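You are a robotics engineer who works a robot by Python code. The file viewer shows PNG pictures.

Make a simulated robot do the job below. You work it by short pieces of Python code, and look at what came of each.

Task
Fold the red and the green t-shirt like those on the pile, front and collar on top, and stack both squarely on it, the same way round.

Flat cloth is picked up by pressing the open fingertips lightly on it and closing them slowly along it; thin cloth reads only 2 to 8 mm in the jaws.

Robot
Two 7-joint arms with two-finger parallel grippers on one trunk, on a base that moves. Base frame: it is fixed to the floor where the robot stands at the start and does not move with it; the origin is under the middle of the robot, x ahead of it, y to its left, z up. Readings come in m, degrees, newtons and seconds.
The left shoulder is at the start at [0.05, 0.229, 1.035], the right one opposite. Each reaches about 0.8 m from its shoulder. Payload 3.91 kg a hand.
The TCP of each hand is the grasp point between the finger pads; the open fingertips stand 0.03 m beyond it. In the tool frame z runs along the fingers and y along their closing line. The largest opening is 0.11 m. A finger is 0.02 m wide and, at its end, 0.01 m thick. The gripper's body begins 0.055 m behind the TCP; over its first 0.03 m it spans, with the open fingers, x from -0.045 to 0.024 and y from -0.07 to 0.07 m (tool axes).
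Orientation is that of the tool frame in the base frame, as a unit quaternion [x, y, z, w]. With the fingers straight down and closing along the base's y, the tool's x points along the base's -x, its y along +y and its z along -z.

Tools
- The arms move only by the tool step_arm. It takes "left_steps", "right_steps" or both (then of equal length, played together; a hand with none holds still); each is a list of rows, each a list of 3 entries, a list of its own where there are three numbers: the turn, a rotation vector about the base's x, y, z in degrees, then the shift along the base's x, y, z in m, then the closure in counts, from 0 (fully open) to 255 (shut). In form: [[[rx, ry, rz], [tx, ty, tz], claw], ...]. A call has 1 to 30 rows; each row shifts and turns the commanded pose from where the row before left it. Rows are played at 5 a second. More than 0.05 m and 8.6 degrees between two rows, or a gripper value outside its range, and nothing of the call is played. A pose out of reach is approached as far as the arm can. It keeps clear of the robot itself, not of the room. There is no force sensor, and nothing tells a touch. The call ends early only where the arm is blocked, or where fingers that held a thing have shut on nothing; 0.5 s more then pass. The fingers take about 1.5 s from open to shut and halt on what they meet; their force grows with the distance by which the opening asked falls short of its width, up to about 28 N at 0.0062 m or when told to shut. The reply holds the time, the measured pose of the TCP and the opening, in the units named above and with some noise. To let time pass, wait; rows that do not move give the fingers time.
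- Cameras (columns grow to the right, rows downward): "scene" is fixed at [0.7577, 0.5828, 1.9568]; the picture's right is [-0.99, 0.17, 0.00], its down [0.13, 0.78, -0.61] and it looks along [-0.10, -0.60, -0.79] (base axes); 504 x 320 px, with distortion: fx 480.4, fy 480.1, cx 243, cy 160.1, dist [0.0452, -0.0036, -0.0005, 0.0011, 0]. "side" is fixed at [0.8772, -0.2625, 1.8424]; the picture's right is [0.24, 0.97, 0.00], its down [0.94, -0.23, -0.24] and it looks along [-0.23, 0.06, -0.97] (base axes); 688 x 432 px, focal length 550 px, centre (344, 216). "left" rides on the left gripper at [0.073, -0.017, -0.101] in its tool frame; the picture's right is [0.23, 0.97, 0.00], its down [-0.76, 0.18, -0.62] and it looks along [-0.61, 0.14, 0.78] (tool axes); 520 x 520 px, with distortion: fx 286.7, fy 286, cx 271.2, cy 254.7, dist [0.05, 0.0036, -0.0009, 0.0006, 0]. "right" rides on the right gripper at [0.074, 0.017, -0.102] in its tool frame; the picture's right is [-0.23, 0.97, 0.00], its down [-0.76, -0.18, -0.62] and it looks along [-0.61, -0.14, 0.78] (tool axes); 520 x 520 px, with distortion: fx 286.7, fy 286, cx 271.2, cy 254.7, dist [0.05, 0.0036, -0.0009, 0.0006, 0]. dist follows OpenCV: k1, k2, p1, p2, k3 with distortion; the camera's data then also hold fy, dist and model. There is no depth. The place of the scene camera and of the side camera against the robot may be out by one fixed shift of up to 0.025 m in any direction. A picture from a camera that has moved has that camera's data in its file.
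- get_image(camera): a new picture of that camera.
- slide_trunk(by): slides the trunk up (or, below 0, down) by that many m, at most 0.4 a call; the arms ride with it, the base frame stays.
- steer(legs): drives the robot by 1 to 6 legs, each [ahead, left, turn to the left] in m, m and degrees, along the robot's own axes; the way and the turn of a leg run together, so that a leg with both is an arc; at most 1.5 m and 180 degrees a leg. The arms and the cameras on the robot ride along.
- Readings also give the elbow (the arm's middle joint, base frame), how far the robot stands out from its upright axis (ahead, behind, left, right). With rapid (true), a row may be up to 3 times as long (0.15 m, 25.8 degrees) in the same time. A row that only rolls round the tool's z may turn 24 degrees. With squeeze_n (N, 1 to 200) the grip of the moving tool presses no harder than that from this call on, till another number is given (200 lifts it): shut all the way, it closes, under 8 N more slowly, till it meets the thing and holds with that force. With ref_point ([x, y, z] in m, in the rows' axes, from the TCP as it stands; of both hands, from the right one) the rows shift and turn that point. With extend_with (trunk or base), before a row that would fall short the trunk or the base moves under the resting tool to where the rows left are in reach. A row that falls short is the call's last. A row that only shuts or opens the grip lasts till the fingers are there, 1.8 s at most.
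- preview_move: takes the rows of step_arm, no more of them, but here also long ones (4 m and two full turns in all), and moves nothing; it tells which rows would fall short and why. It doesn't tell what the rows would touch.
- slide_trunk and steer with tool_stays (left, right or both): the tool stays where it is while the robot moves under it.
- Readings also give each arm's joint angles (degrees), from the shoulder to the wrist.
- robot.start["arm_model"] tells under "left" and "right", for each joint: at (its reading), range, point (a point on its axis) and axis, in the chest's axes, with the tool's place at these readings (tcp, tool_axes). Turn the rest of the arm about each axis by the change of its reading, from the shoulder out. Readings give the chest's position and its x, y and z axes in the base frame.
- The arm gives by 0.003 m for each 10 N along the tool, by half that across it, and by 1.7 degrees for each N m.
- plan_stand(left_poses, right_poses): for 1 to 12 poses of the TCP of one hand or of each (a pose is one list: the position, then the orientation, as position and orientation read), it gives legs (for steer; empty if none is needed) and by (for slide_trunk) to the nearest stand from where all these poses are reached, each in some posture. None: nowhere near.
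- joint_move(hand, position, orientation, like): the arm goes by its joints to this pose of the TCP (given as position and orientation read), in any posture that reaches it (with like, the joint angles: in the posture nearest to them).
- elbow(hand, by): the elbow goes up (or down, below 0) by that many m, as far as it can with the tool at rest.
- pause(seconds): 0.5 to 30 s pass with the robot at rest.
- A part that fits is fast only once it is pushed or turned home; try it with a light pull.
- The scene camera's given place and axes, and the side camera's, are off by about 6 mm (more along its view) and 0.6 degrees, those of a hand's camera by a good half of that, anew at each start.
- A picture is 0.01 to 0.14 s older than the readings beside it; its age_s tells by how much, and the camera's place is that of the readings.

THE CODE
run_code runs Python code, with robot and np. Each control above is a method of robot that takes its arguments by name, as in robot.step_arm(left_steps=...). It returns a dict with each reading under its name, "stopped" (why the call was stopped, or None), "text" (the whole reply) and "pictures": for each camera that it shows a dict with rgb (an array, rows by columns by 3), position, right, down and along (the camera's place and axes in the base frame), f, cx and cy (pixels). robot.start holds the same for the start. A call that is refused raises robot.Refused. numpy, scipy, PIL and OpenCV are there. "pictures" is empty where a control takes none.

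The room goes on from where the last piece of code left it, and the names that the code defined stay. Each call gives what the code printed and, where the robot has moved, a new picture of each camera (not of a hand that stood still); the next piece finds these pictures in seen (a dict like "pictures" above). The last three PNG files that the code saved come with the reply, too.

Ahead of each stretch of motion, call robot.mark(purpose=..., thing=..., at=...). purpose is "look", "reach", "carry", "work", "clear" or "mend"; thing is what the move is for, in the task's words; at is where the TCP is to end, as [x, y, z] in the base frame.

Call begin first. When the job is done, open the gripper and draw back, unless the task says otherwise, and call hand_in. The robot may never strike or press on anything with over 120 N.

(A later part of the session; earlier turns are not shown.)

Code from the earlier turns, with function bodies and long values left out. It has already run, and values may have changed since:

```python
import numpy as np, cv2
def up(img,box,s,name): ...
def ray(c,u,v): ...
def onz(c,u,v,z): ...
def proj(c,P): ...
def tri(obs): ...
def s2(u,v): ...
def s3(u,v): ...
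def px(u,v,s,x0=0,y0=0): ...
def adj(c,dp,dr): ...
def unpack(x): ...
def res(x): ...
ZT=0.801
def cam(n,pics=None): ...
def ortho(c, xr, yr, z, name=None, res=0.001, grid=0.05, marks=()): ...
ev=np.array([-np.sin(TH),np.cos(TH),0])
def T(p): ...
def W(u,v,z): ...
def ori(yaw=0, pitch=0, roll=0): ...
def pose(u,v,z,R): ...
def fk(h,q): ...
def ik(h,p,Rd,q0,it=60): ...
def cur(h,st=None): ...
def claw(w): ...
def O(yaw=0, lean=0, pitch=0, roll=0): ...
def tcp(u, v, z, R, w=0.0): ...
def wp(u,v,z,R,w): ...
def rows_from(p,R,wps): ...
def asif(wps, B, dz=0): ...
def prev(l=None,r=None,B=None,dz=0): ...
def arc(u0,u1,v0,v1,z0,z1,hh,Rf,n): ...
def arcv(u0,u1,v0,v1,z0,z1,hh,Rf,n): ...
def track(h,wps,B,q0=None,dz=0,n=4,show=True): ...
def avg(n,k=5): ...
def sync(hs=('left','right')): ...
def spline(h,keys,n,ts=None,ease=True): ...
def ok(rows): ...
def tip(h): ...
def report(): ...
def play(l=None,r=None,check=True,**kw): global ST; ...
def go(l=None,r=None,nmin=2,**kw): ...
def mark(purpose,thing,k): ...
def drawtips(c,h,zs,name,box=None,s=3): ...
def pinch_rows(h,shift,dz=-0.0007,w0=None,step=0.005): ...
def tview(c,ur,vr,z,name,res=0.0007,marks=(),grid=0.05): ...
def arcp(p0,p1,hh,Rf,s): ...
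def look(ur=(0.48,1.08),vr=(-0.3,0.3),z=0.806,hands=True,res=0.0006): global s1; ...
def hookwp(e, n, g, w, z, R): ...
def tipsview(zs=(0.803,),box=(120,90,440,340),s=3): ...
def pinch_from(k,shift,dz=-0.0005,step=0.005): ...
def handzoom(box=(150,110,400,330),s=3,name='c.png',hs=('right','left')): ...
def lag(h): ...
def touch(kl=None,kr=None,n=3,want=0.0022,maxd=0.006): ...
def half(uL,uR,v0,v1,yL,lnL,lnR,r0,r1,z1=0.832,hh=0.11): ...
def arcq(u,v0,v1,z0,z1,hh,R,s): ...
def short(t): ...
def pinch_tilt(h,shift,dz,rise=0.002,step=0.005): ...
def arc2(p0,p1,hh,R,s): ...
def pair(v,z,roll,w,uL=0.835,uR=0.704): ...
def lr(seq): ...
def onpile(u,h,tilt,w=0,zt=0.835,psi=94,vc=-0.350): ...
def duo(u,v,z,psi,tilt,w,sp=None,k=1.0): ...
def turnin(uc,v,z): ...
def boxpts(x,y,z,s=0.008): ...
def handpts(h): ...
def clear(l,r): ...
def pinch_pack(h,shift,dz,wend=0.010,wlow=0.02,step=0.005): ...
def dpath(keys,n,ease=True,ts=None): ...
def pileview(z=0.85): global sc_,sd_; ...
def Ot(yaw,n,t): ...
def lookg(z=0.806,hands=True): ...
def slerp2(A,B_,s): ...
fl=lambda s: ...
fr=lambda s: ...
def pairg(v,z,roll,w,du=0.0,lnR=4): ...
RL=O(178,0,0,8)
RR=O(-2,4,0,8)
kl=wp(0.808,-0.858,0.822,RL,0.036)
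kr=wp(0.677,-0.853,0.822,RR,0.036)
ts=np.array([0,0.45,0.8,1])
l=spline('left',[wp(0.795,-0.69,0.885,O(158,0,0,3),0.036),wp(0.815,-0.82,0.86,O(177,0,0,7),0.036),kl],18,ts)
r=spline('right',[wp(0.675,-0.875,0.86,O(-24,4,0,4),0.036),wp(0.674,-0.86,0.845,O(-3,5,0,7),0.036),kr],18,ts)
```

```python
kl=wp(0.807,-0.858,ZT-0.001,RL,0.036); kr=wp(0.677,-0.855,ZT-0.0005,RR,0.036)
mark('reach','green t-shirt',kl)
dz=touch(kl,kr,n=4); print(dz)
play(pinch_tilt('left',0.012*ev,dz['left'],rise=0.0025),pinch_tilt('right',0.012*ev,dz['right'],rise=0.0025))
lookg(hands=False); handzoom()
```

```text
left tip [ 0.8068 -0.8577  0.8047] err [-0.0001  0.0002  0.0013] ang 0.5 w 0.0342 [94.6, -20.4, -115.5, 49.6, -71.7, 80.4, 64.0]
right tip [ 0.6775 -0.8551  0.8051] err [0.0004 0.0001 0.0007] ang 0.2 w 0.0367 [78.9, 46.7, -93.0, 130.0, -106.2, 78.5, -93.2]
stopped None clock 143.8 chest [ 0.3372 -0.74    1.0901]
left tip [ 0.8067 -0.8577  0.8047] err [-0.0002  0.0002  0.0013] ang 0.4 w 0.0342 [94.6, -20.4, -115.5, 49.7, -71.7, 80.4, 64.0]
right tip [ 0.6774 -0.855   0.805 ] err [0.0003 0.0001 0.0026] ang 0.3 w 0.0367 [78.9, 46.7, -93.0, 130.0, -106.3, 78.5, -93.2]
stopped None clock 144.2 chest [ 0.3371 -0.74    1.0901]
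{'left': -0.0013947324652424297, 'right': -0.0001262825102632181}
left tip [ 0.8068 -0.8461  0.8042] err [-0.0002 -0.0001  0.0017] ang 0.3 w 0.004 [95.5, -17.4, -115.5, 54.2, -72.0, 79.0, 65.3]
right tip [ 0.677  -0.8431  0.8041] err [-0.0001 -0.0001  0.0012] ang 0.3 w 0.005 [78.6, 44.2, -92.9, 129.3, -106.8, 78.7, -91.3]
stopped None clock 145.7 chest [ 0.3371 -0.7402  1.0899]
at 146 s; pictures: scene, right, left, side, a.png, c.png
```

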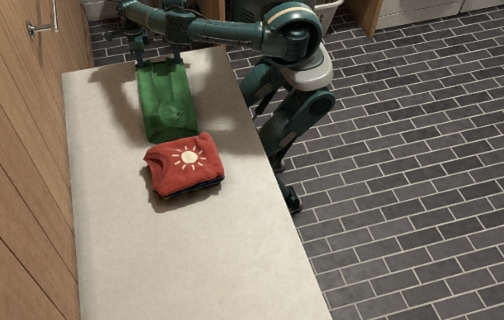

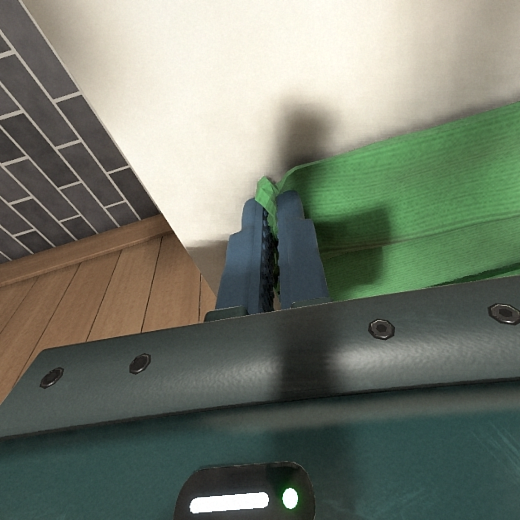

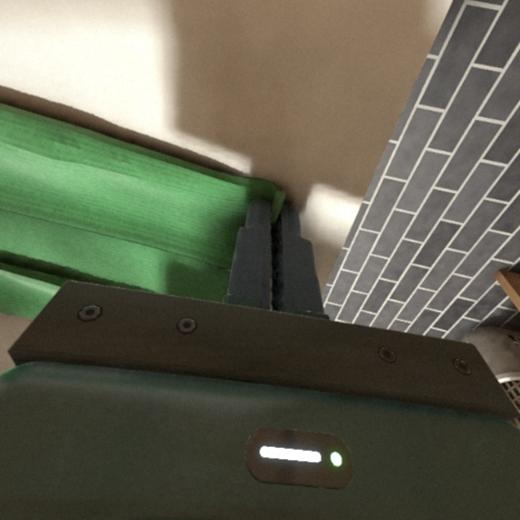

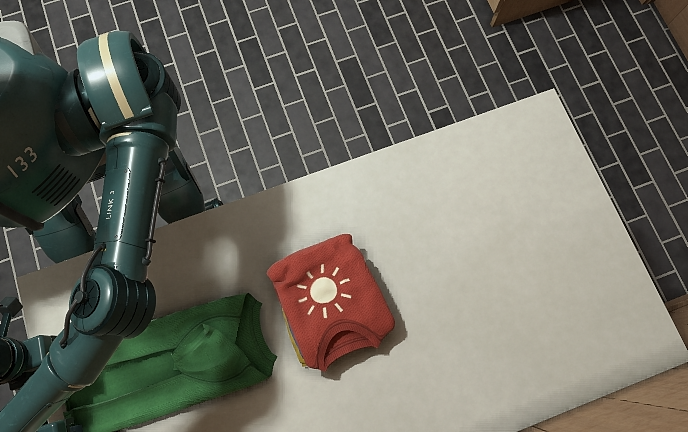

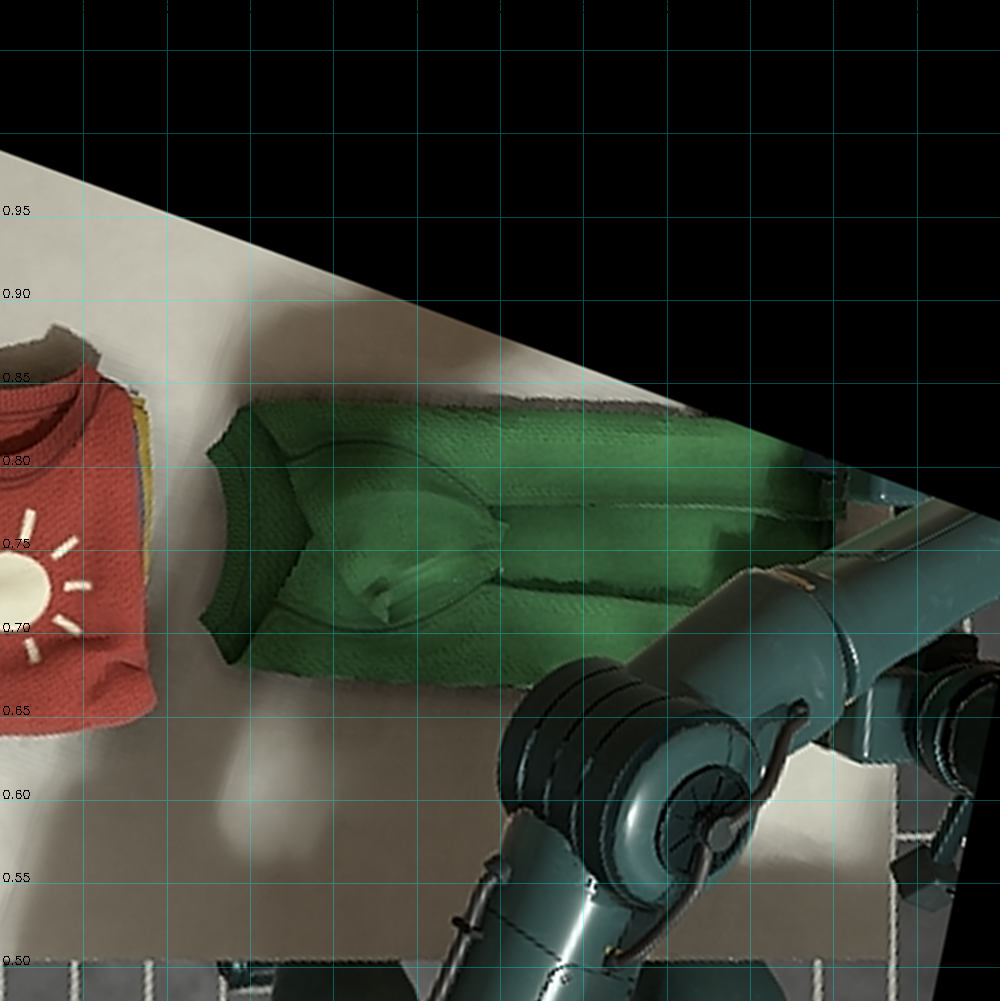

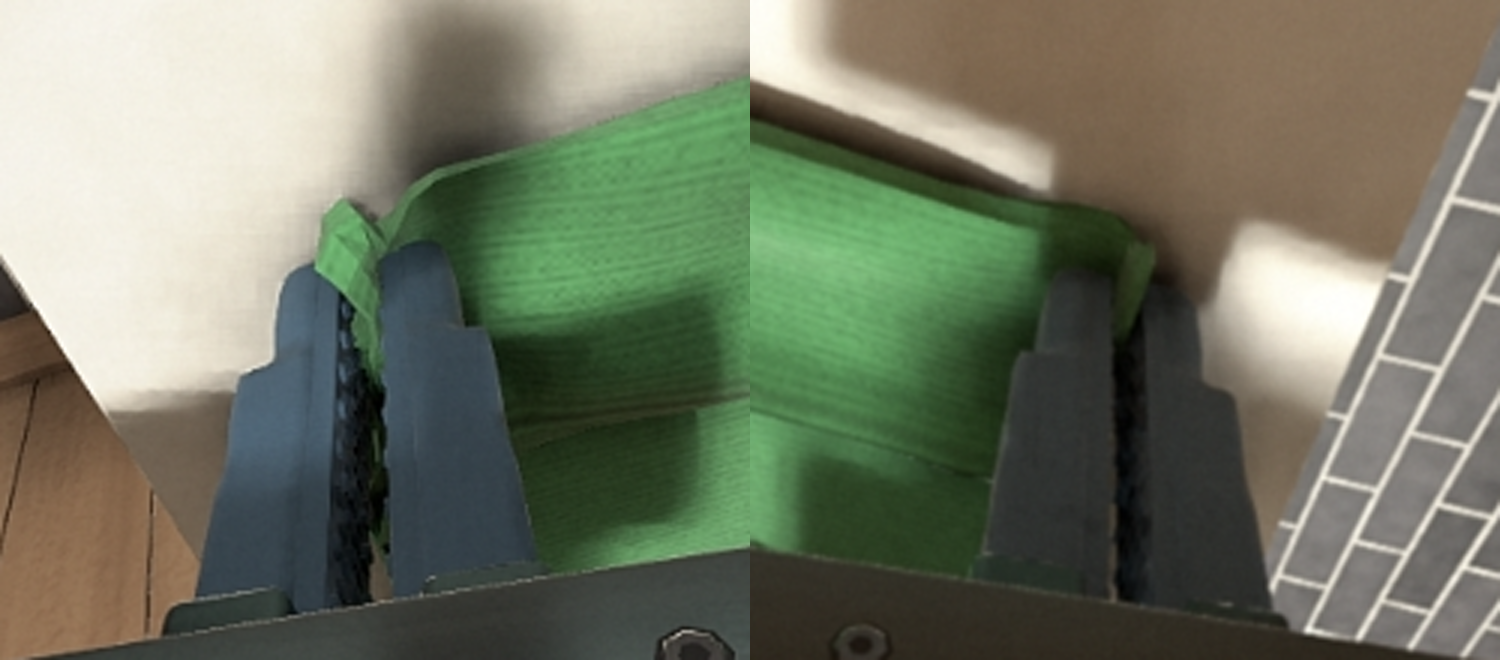

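```python
fl=lambda s:arc2((0.807,-0.846,0.803),(0.820,-0.535,0.834),0.113,O(178,0,0,8-7*s),s)
fr=lambda s:arc2((0.677,-0.843,0.803),(0.690,-0.531,0.834),0.113,O(-2,4,0,8-7*s),s)
N=18
mark('work','green t-shirt',fl(1))
play([fl(i/N) for i in range(1,N+1)],[fr(i/N) for i in range(1,N+1)])
lookg(0.815)
```

```text
left tip [ 0.8196 -0.535   0.8334] err [-0.0004  0.     -0.0007] ang 0.1 w 0.0036 [105.2, 39.7, -117.8, 96.6, -80.5, 71.9, 50.3]
right tip [ 0.6897 -0.5308  0.8346] err [-0.0004  0.0003 -0.0002] ang 0.4 w 0.0043 [87.5, -22.0, -94.7, 70.2, -95.2, 85.2, -84.8]
stopped None clock 150.2 chest [ 0.3373 -0.7404  1.0907]
at 150 s; pictures: scene, right, left, side, a.png, b.png
```

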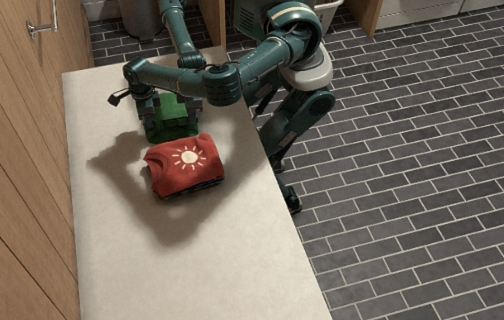

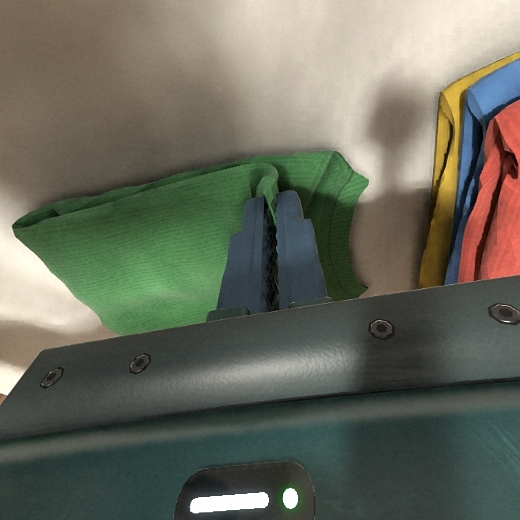

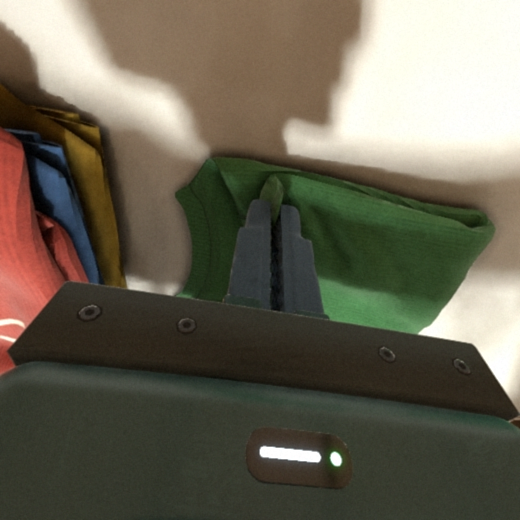

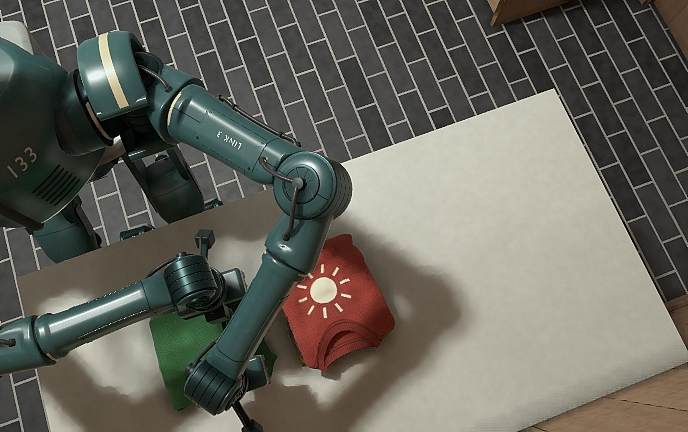

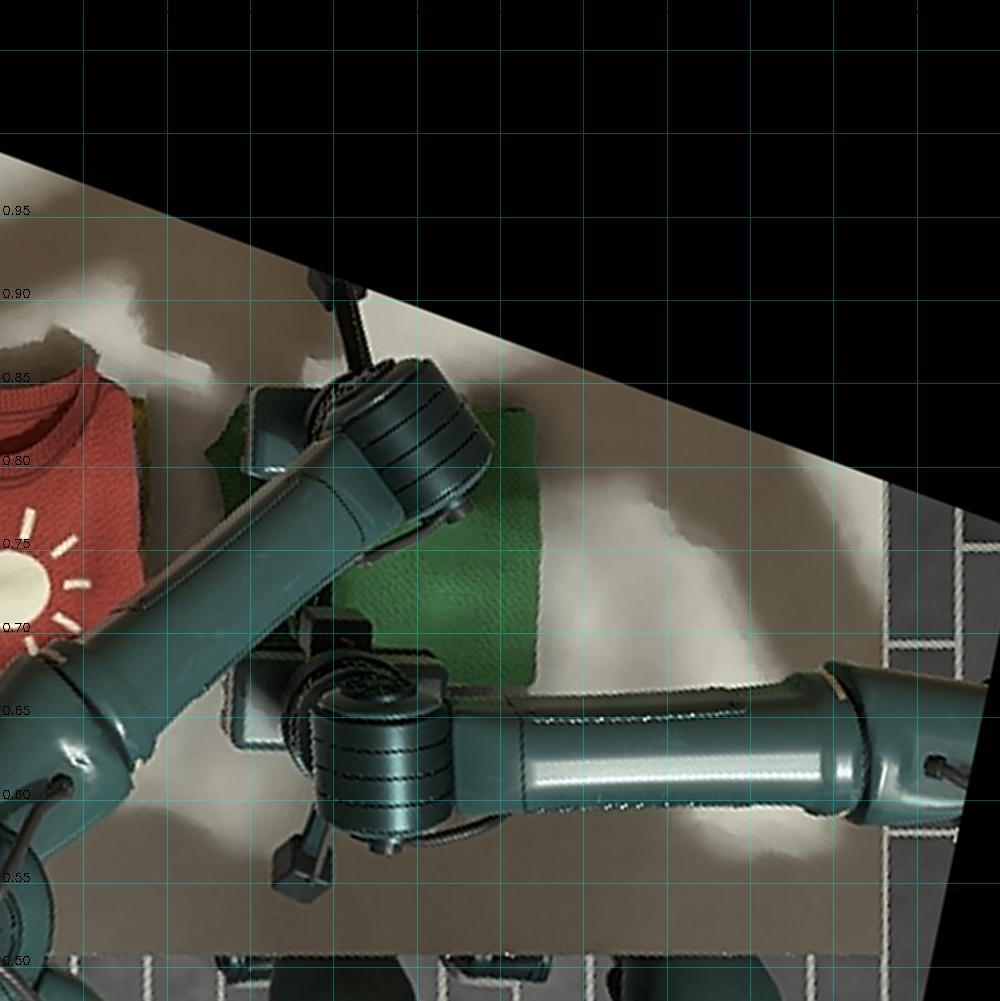

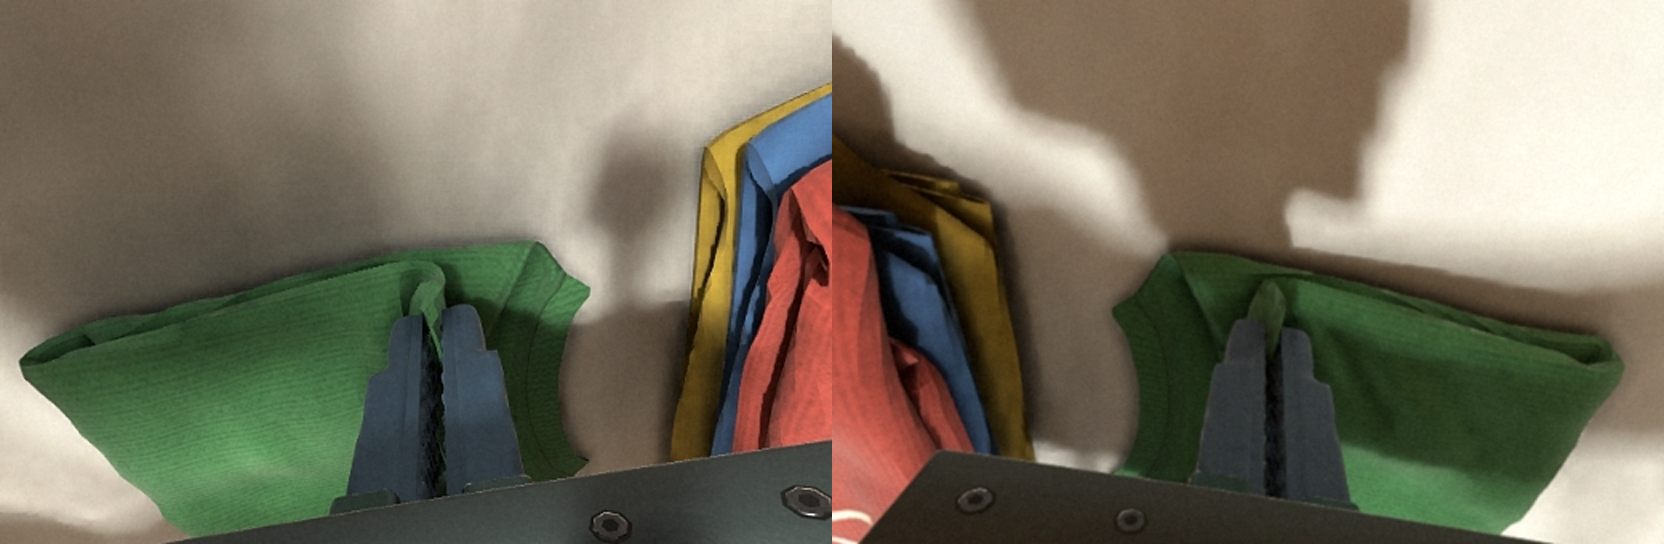

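```python
def pairg(v,z,roll,w): return wp(0.820,v-0.002,z,O(178,0,0,roll),w),wp(0.690,v+0.002,z,O(-2,4,0,roll),w)
seq=[(-0.531,0.828,1,0),(-0.530,0.822,2,0),(-0.530,0.820,2,0.014),(-0.528,0.819,3,0.026),(-0.526,0.819,4,0.032),(-0.526,0.819,4,0.032),
(-0.515,0.819,7,0.032),(-0.504,0.819,10,0.032),(-0.493,0.819,13,0.032),(-0.484,0.822,16,0.032),(-0.484,0.842,17,0.034),(-0.497,0.868,17,0.04),(-0.525,0.885,17,0.047),(-0.56,0.888,17,0.055)]
l,r=lr([pairg(*s) for s in seq])
uc=0.7525; CFG=dict(yL=0,yR=-180,lnL=-20,lnR=-20,sp=0.13)
l2=[];r2=[];N=24
for i in range(1,N+1):
    s=i/N; g=0.044*np.sin(np.pi*s)**0.8; v=-0.56+(-0.660+0.56)*(1-(1-s)**2); z=0.888+(0.828-0.888)*s**2
    l2.append(wp(0.820+(uc+0.065-0.820)*s+g,v-0.002,z,O(178-180*s,-20*s,0,17),0.055)); r2.append(wp(0.690+(uc-0.065-0.690)*s-g,v+0.002,z,O(-2-180*s,4-24*s,0,17),0.055))
rest=[duo(uc,-0.66,0.80,-2,17,0.055),duo(uc,-0.64,0.80,-2,17,0),duo(uc,-0.63,0.92,-2,8,0),duo(uc,-0.63,1.02,0,0,0),duo(0.765,-0.66,1.07,30,0,0),duo(0.78,-0.70,1.085,62,-5,0),duo(0.80,-0.74,1.09,94,-10,0)]
a,b=lr(rest); t=short(prev(l[1::2]+l2[2::3]+a,r[1::2]+r2[2::3]+b)); print(t,clear(l2,r2).min())
assert t=='OK' and clear(l2,r2).min()>0.012
mark('clear','green t-shirt',l[-1]); play(l,r)
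mark('reach','green t-shirt',l2[-1]); play(l2,r2); tipsview((0.803,),(60,20,500,340))
```

```text
OK 0.02
left tip [ 0.8196 -0.5619  0.8975] err [-0.0004  0.0002 -0.0004] ang 0.0 w 0.0544 [112.5, 26.1, -117.7, 93.2, -78.6, 87.2, 58.2]
right tip [ 0.6895 -0.5581  0.8986] err [-0.0006 -0.0001  0.0002] ang 0.3 w 0.0547 [90.0, -4.9, -86.7, 92.9, -96.6, 77.2, -78.7]
stopped None clock 153.4 chest [ 0.3373 -0.74    1.0902]
left tip [ 0.8169 -0.6618  0.8409] err [-0.0006  0.0001 -0.0003] ang 0.3 w 0.0544 [92.3, 4.6, -105.9, 58.6, -74.2, 103.8, -126.8]
right tip [ 0.6872 -0.6584  0.8403] err [-0.0004 -0.0002 -0.0006] ang 0.4 w 0.0547 [66.3, 9.8, -81.5, 119.5, -132.5, 94.5, 107.0]
stopped None clock 158.6 chest [ 0.3374 -0.7403  1.0907]
at 159 s; pictures: scene, right, left, side, a.png, b.png
```

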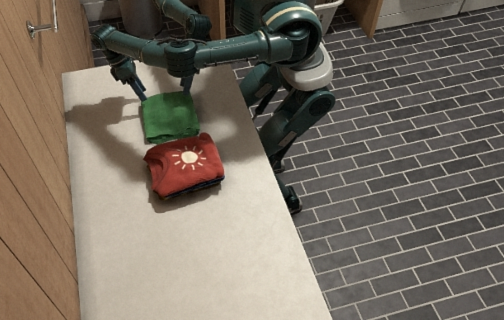

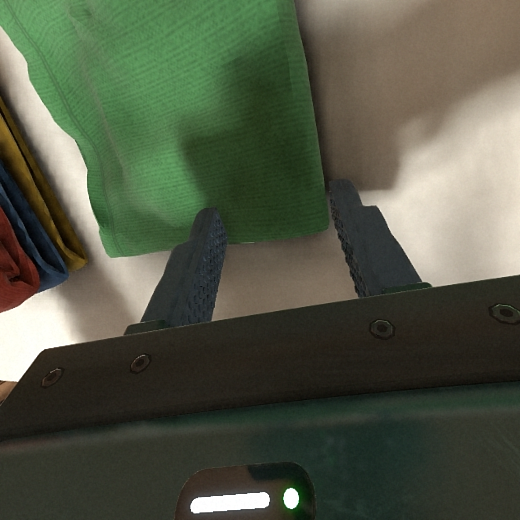

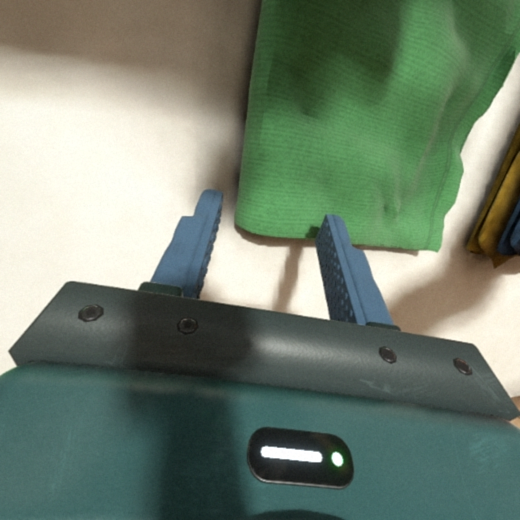

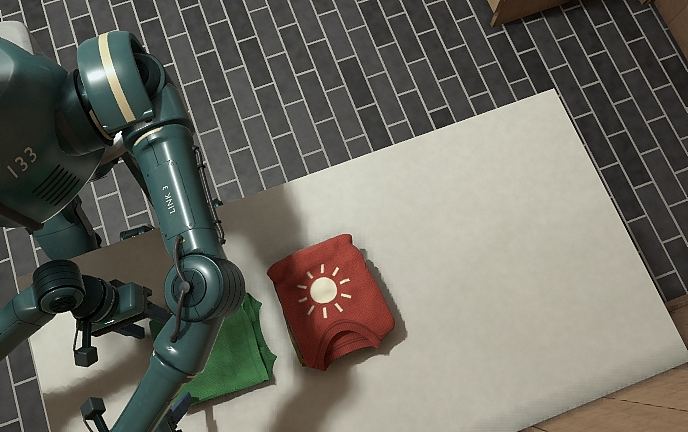

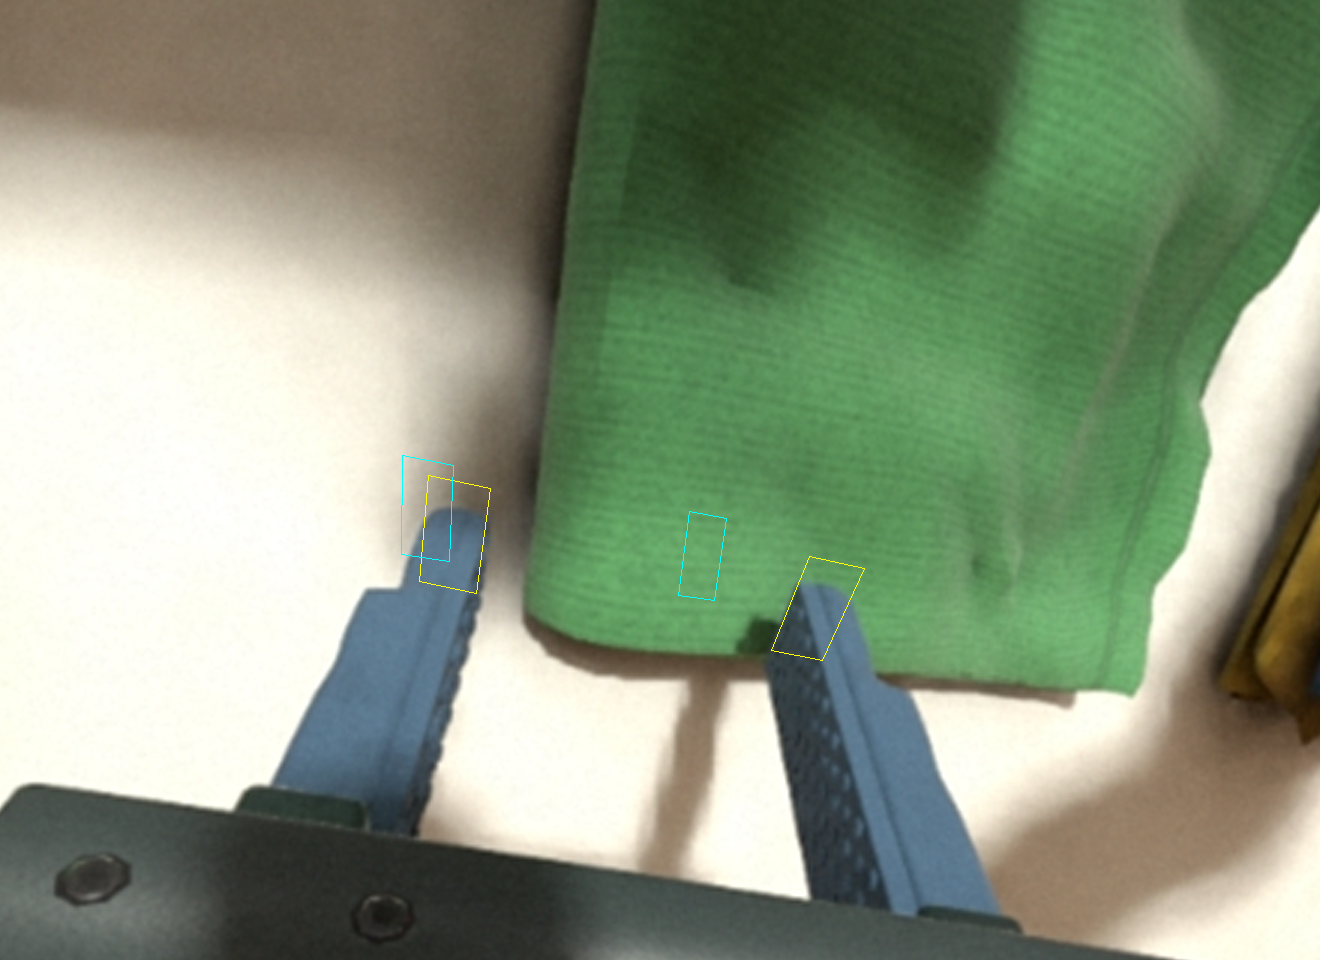

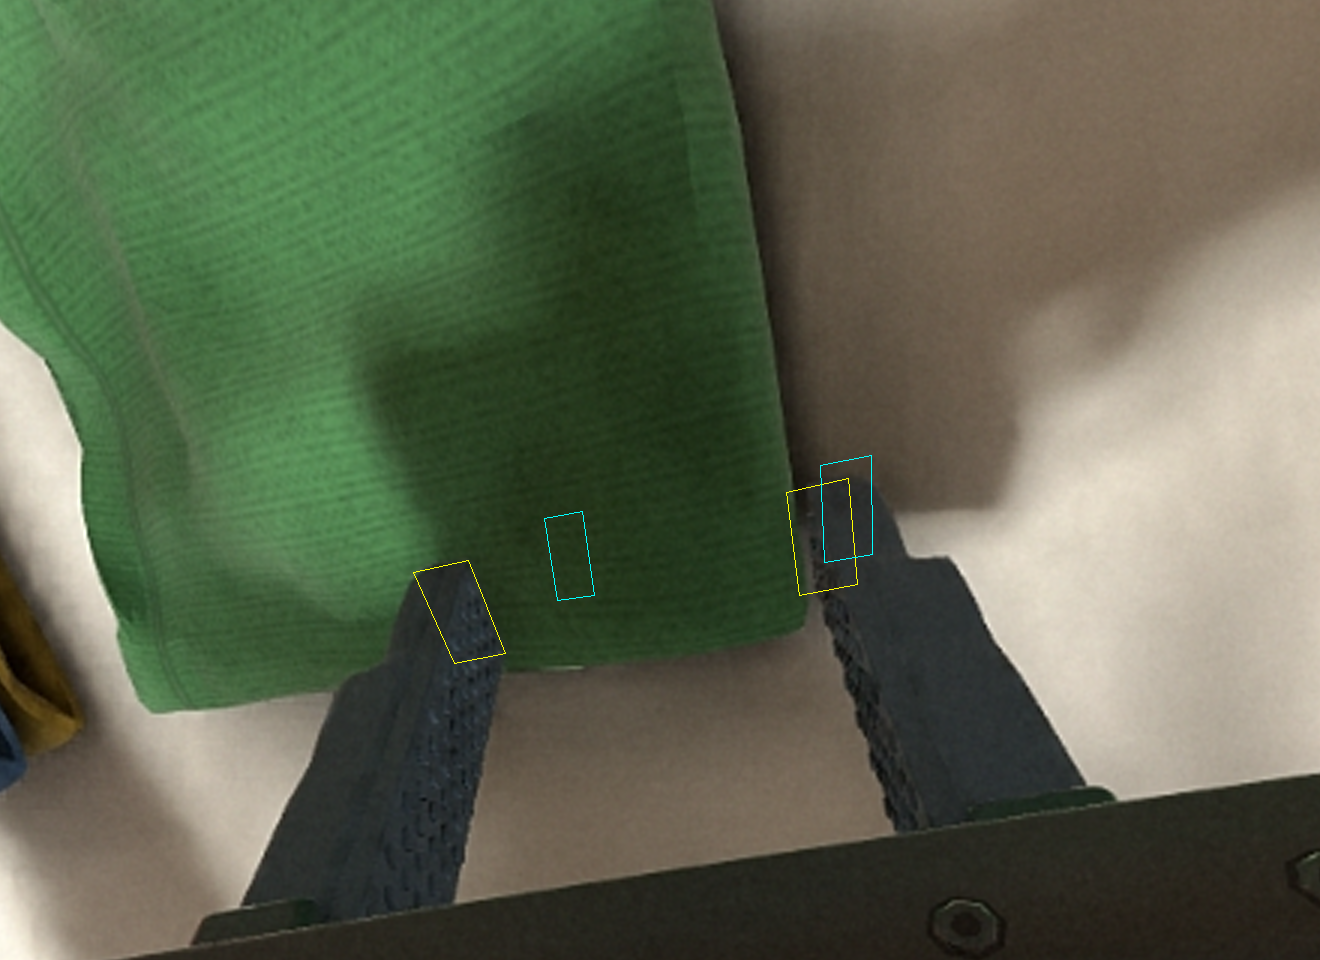

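```python
kl,kr=duo(0.752,-0.665,ZT-0.0015,-2,17,0.055)
mark('reach','green t-shirt',kl)
dz=touch(kl,kr,n=4); print(dz)
sh=0.020*W(0.035,1,0)
play(pinch_pack('left',sh,dz['left']-0.0005,wend=0.009,wlow=0.017),pinch_pack('right',sh,dz['right']-0.0005,wend=0.009,wlow=0.017))
lookg(0.81,hands=False); handzoom((100,60,440,330),2.4)
```

```text
left tip [ 0.8164 -0.6667  0.8134] err [-0.0006  0.0005  0.0008] ang 0.2 w 0.0544 [89.5, 3.4, -106.9, 57.3, -75.8, 101.1, -126.7]
right tip [ 0.6867 -0.6628  0.8138] err [-0.0004 -0.      0.0012] ang 0.2 w 0.0547 [63.8, 11.6, -84.8, 119.6, -137.1, 91.4, 106.8]
stopped None clock 159.7 chest [ 0.337  -0.7403  1.0909]
left tip [ 0.8164 -0.6669  0.8131] err [-0.0006  0.0004  0.0026] ang 0.3 w 0.0536 [89.5, 3.5, -106.8, 57.2, -75.8, 101.0, -126.8]
right tip [ 0.6867 -0.6627  0.8138] err [-0.0004  0.0001  0.0012] ang 0.2 w 0.0547 [63.8, 11.6, -84.8, 119.5, -137.0, 91.4, 106.7]
stopped None clock 160.1 chest [ 0.3368 -0.7405  1.0908]
{'left': -0.0001241826772147769, 'right': -0.0015}
left tip [ 0.8167 -0.6473  0.8078] err [-0.0011 -0.0002  0.0023] ang 0.4 w 0.0072 [89.5, 6.5, -107.4, 60.1, -76.6, 100.3, -127.3]
right tip [ 0.6871 -0.6427  0.8079] err [-0.0008 -0.      0.0017] ang 0.3 w 0.0086 [64.1, 8.1, -86.0, 115.9, -137.6, 90.3, 107.4]
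stopped None clock 162.4 chest [ 0.3366 -0.7405  1.0898]
at 163 s; pictures: scene, right, left, side, a.png, c.png
```

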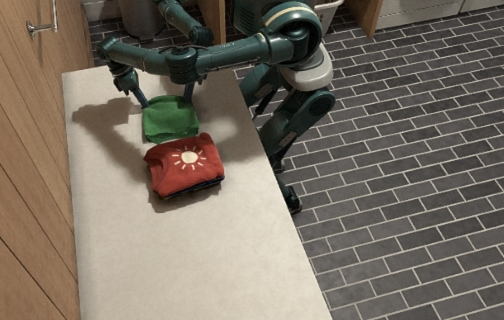

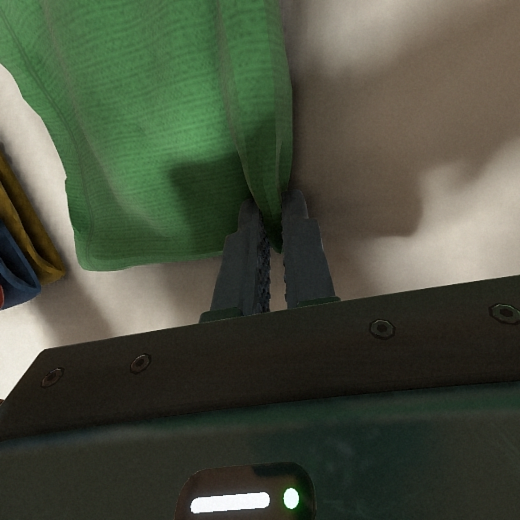

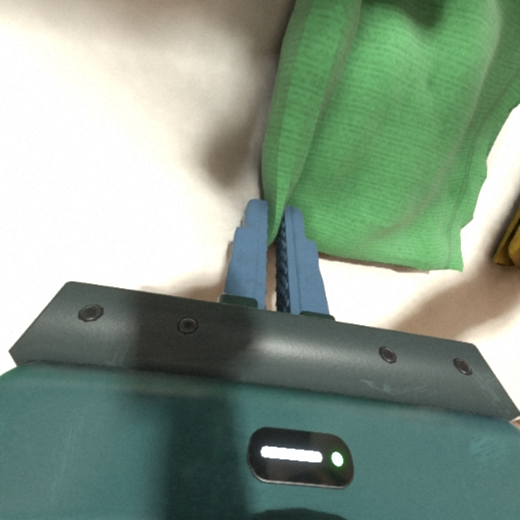

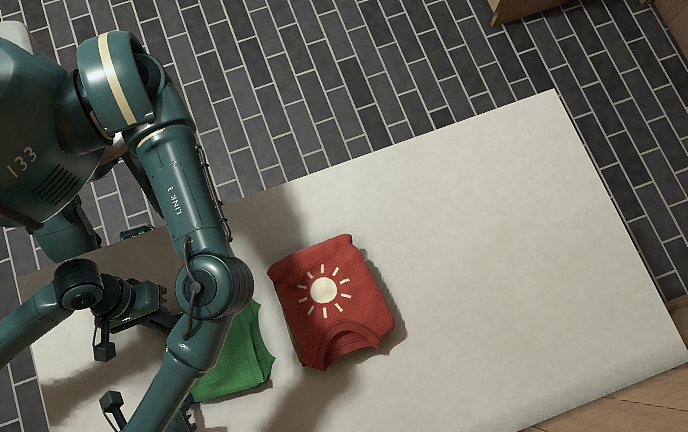

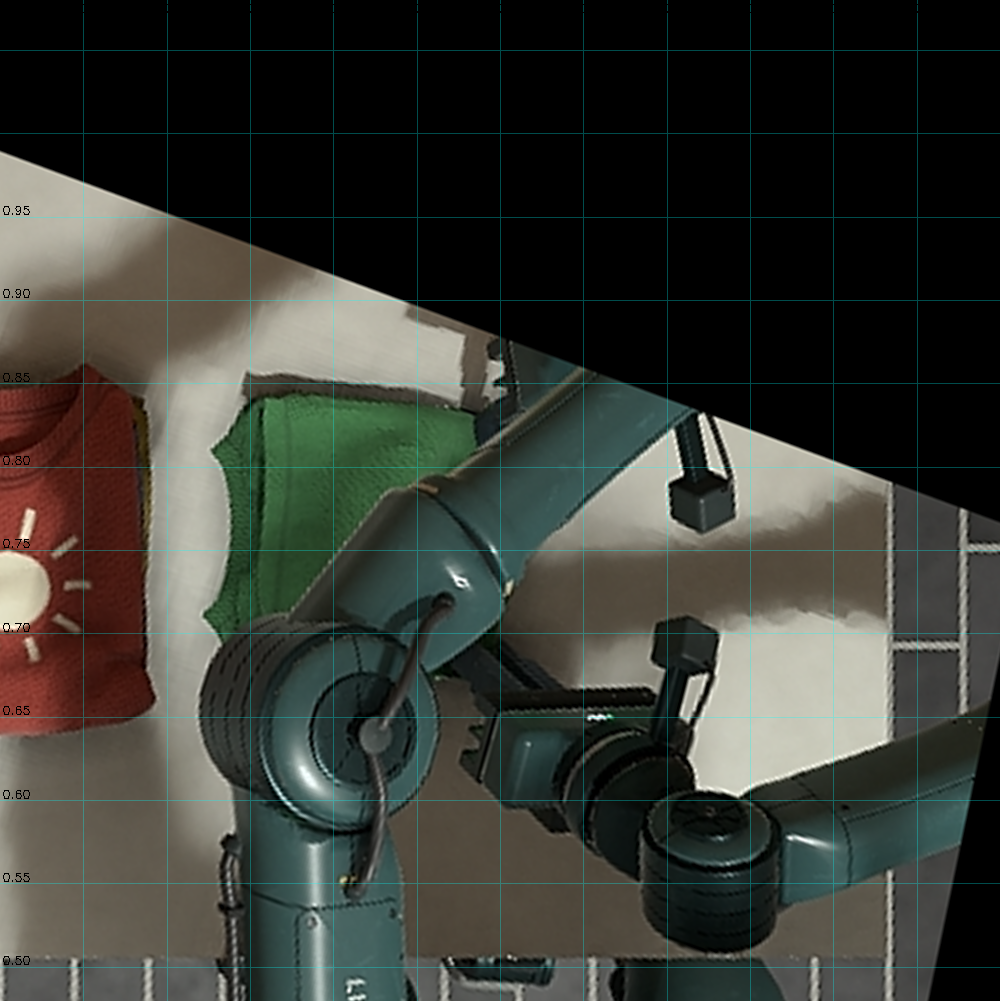

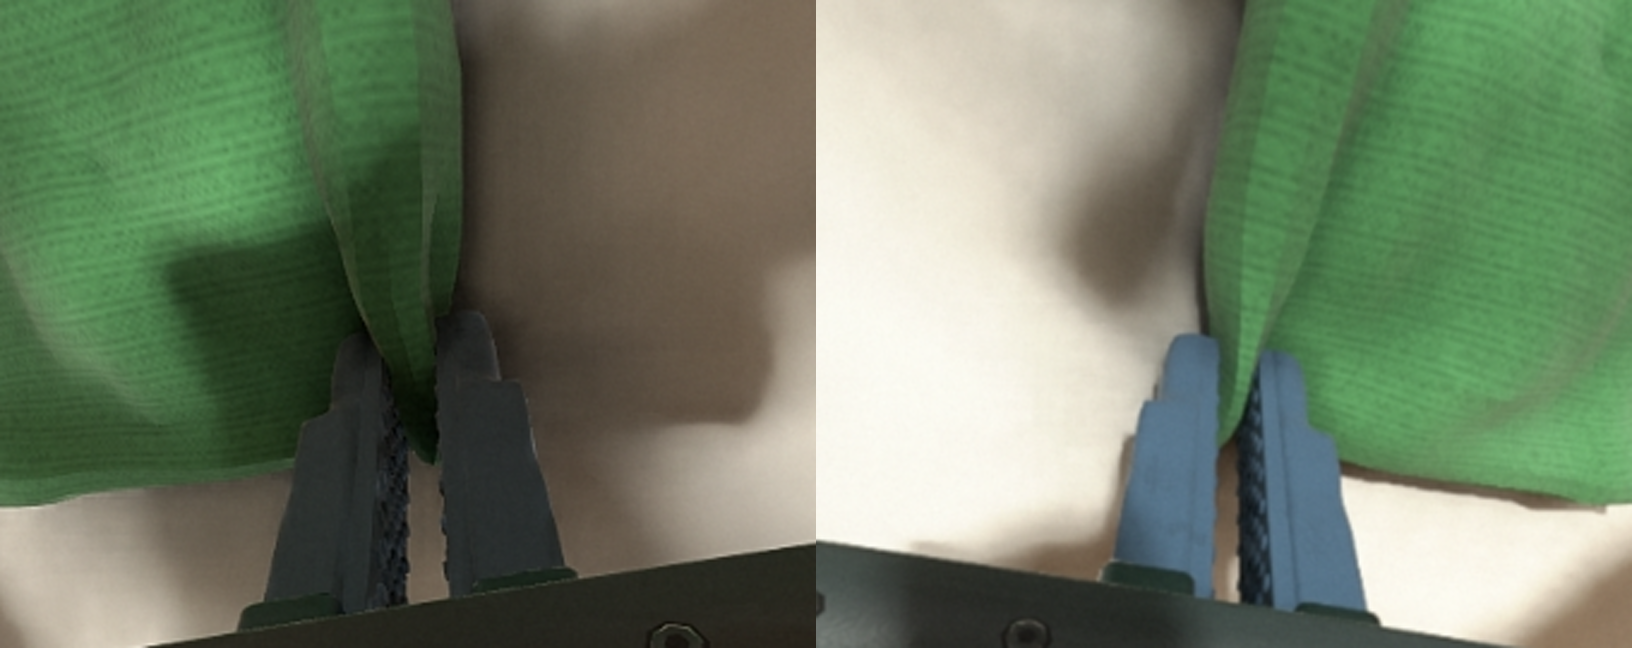

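```python
sd_=avg('side',4); sc_=avg('scene',4)
def blob(c,u,v,rad):
    im=c['rgb'][v-rad:v+rad+1,u-rad:u+rad+1].astype(float); m=(im[...,1]>0.72*im[...,0]).astype(np.uint8)
    n,lab=cv2.connectedComponents(m,connectivity=4); ys,xs=np.nonzero(lab==lab[rad,rad]); return u-rad+xs.mean(),v-rad+ys.mean()
p,e=tri([(sd_,*blob(sd_,323,290,16)),(sc_,*blob(sc_,189,157,11))]); print('red sun',T(p),e)
ZP=0.862
lay=[onpile(0.80,0.225,-11,0,ZP),onpile(0.872,0.20,-12,0,ZP),onpile(0.88,0.172,-13,0,ZP),onpile(0.815,0.122,-20,0,ZP),onpile(0.747,0.062,-30,0,ZP),onpile(0.68,0.0,-42,0,ZP),onpile(0.68,0.0,-42,0.045,ZP),onpile(0.62,0.01,-36,0.045,ZP)]
K=dpath([(0.7525,-0.645,0.803,-2,17),(0.7525,-0.635,0.87,-2,14),(0.7525,-0.628,0.95,-2,7),(0.756,-0.64,1.015,6,1),(0.768,-0.67,1.065,36,-3),(0.785,-0.71,1.09,67,-7),(0.81,-0.738,1.10,94,-10)],30,ts=[0,0.12,0.25,0.38,0.60,0.82,1])
l,r=lr([duo(*k,0) for k in K])
mark('carry','green t-shirt',lay[5][0])
play(l,r)
for B in[(0.25,-0.355,0),(0.26,-0.355,0)]: print(B,short(prev(*lr(lay),B)))
sc1=avg('scene',3); tip1=(tip('left')+tip('right'))/2; up(sc1['rgb'],(100,0,290,170),5,'a.png')
```

```text
red sun [ 0.7331 -0.3549  0.8667] [0.0005, 0.0005]
left tip [ 0.8056 -0.6722  1.1034] err [ 0.0002  0.0009 -0.001 ] ang 0.3 w 0.0065 [132.0, 32.8, -106.6, 94.0, -53.8, 73.5, -30.4]
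right tip [ 0.814  -0.8018  1.1042] err [-0.0006  0.0011 -0.0002] ang 0.2 w 0.0076 [99.7, 29.0, -62.6, 90.0, -79.1, 99.6, -29.2]
stopped None clock 173.1 chest [ 0.3376 -0.7402  1.0906]
(0.25, -0.355, 0) left: row 8 (row 8: joint 4 at its end (1 is at the shoulder); short by 0.016 m and 1.0 degrees | right: row 8 (row 8: joint 4 at its end (1 is at the shoulder); short by 0.006 m and 0.0 degrees
(0.26, -0.355, 0) left: row 8 (row 8: joint 4 at its end (1 is at the shoulder); short by 0.029 m and 3.0 degrees | right: row 8 (row 8: joint 4 at its end (1 is at the shoulder); short by 0.018 m and 2.0 degrees
at 173 s; pictures: scene, right, left, side, a.png
```

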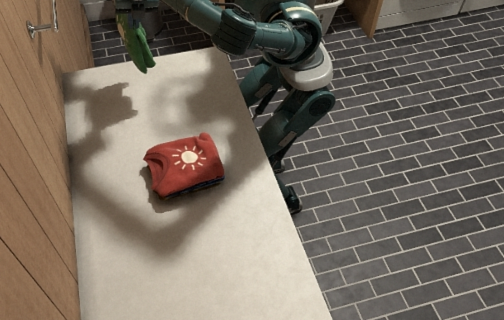

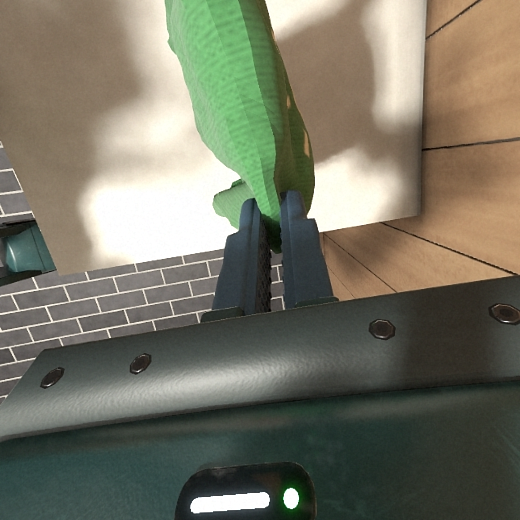

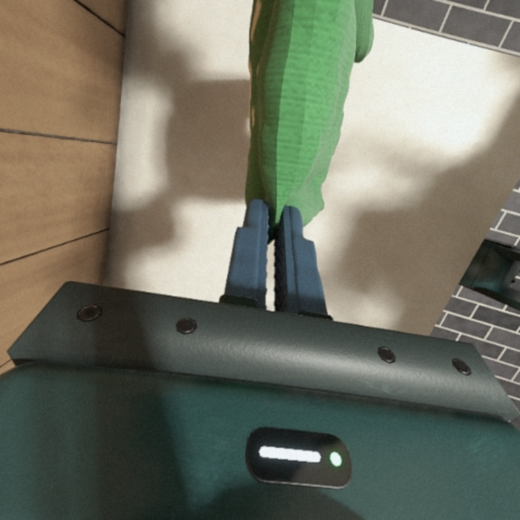

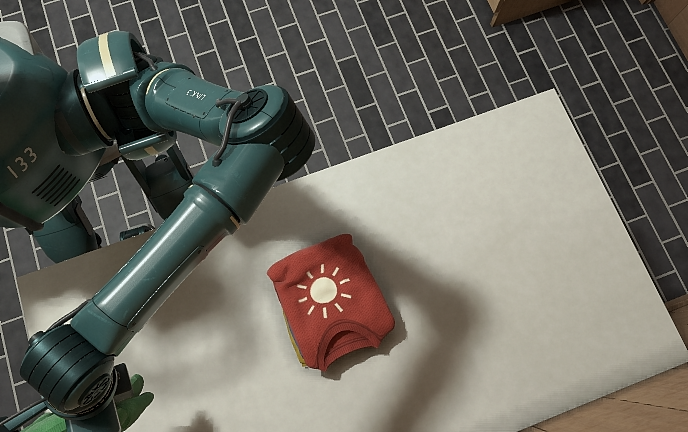

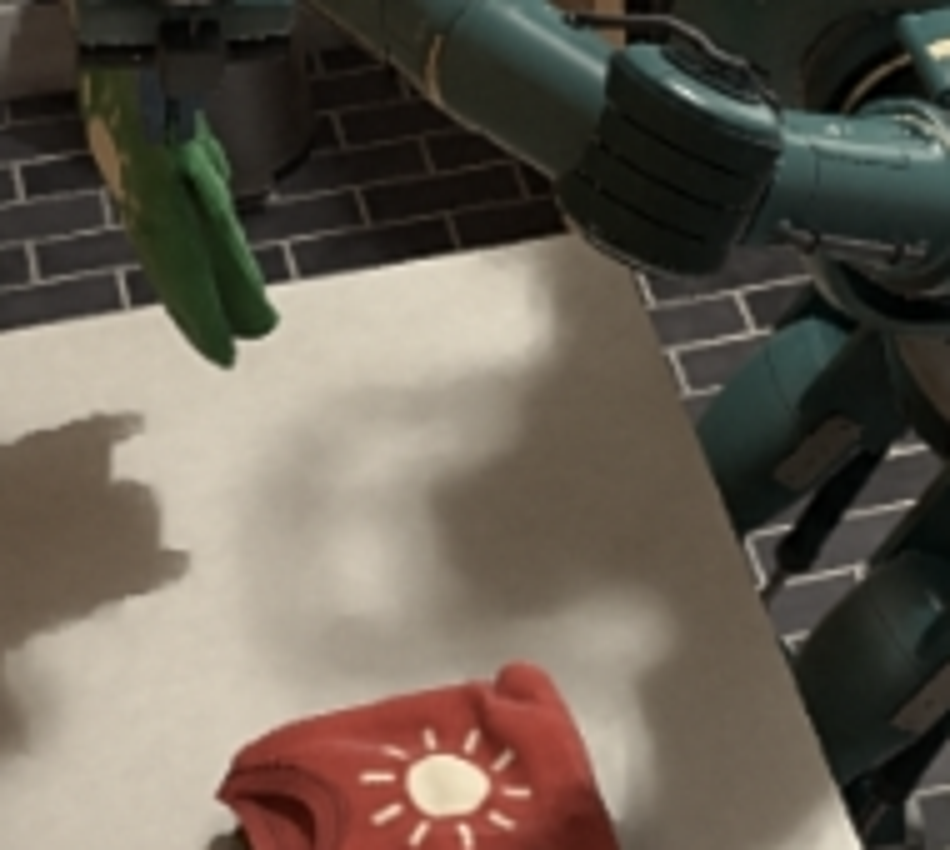

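```python
mark('carry','green t-shirt',lay[5][0])
ST=robot.steer(legs=[[-0.09,0.384,-0.1]]); print(ST['stopped'],T([*ST['robot x, y, heading'][:2],0]),ST['robot x, y, heading'][2]); sync(); report()
sc2=avg('scene',4); tip2=(tip('left')+tip('right'))/2; up(sc2['rgb'],(110,60,300,230),5,'a.png')
sd_=avg('side',4); tview(sd_,(0.60,0.92),(-0.51,-0.19),0.97,'b.png',0.00035,grid=0.02)
```

```text
None [ 0.249  -0.3582  0.    ] 6.8
left tip [ 0.7126 -0.2868  1.1039] err [0. 0. 0.] ang 0.0 w 0.0065 [132.0, 32.9, -106.6, 94.1, -53.8, 73.5, -30.5]
right tip [ 0.7222 -0.4165  1.1042] err [0. 0. 0.] ang 0.0 w 0.0076 [99.8, 29.1, -62.6, 90.1, -79.2, 99.5, -29.1]
stopped None clock 177.2 chest [ 0.2453 -0.3569  1.0907]
at 177 s; pictures: scene, right, left, side, a.png, b.png
```

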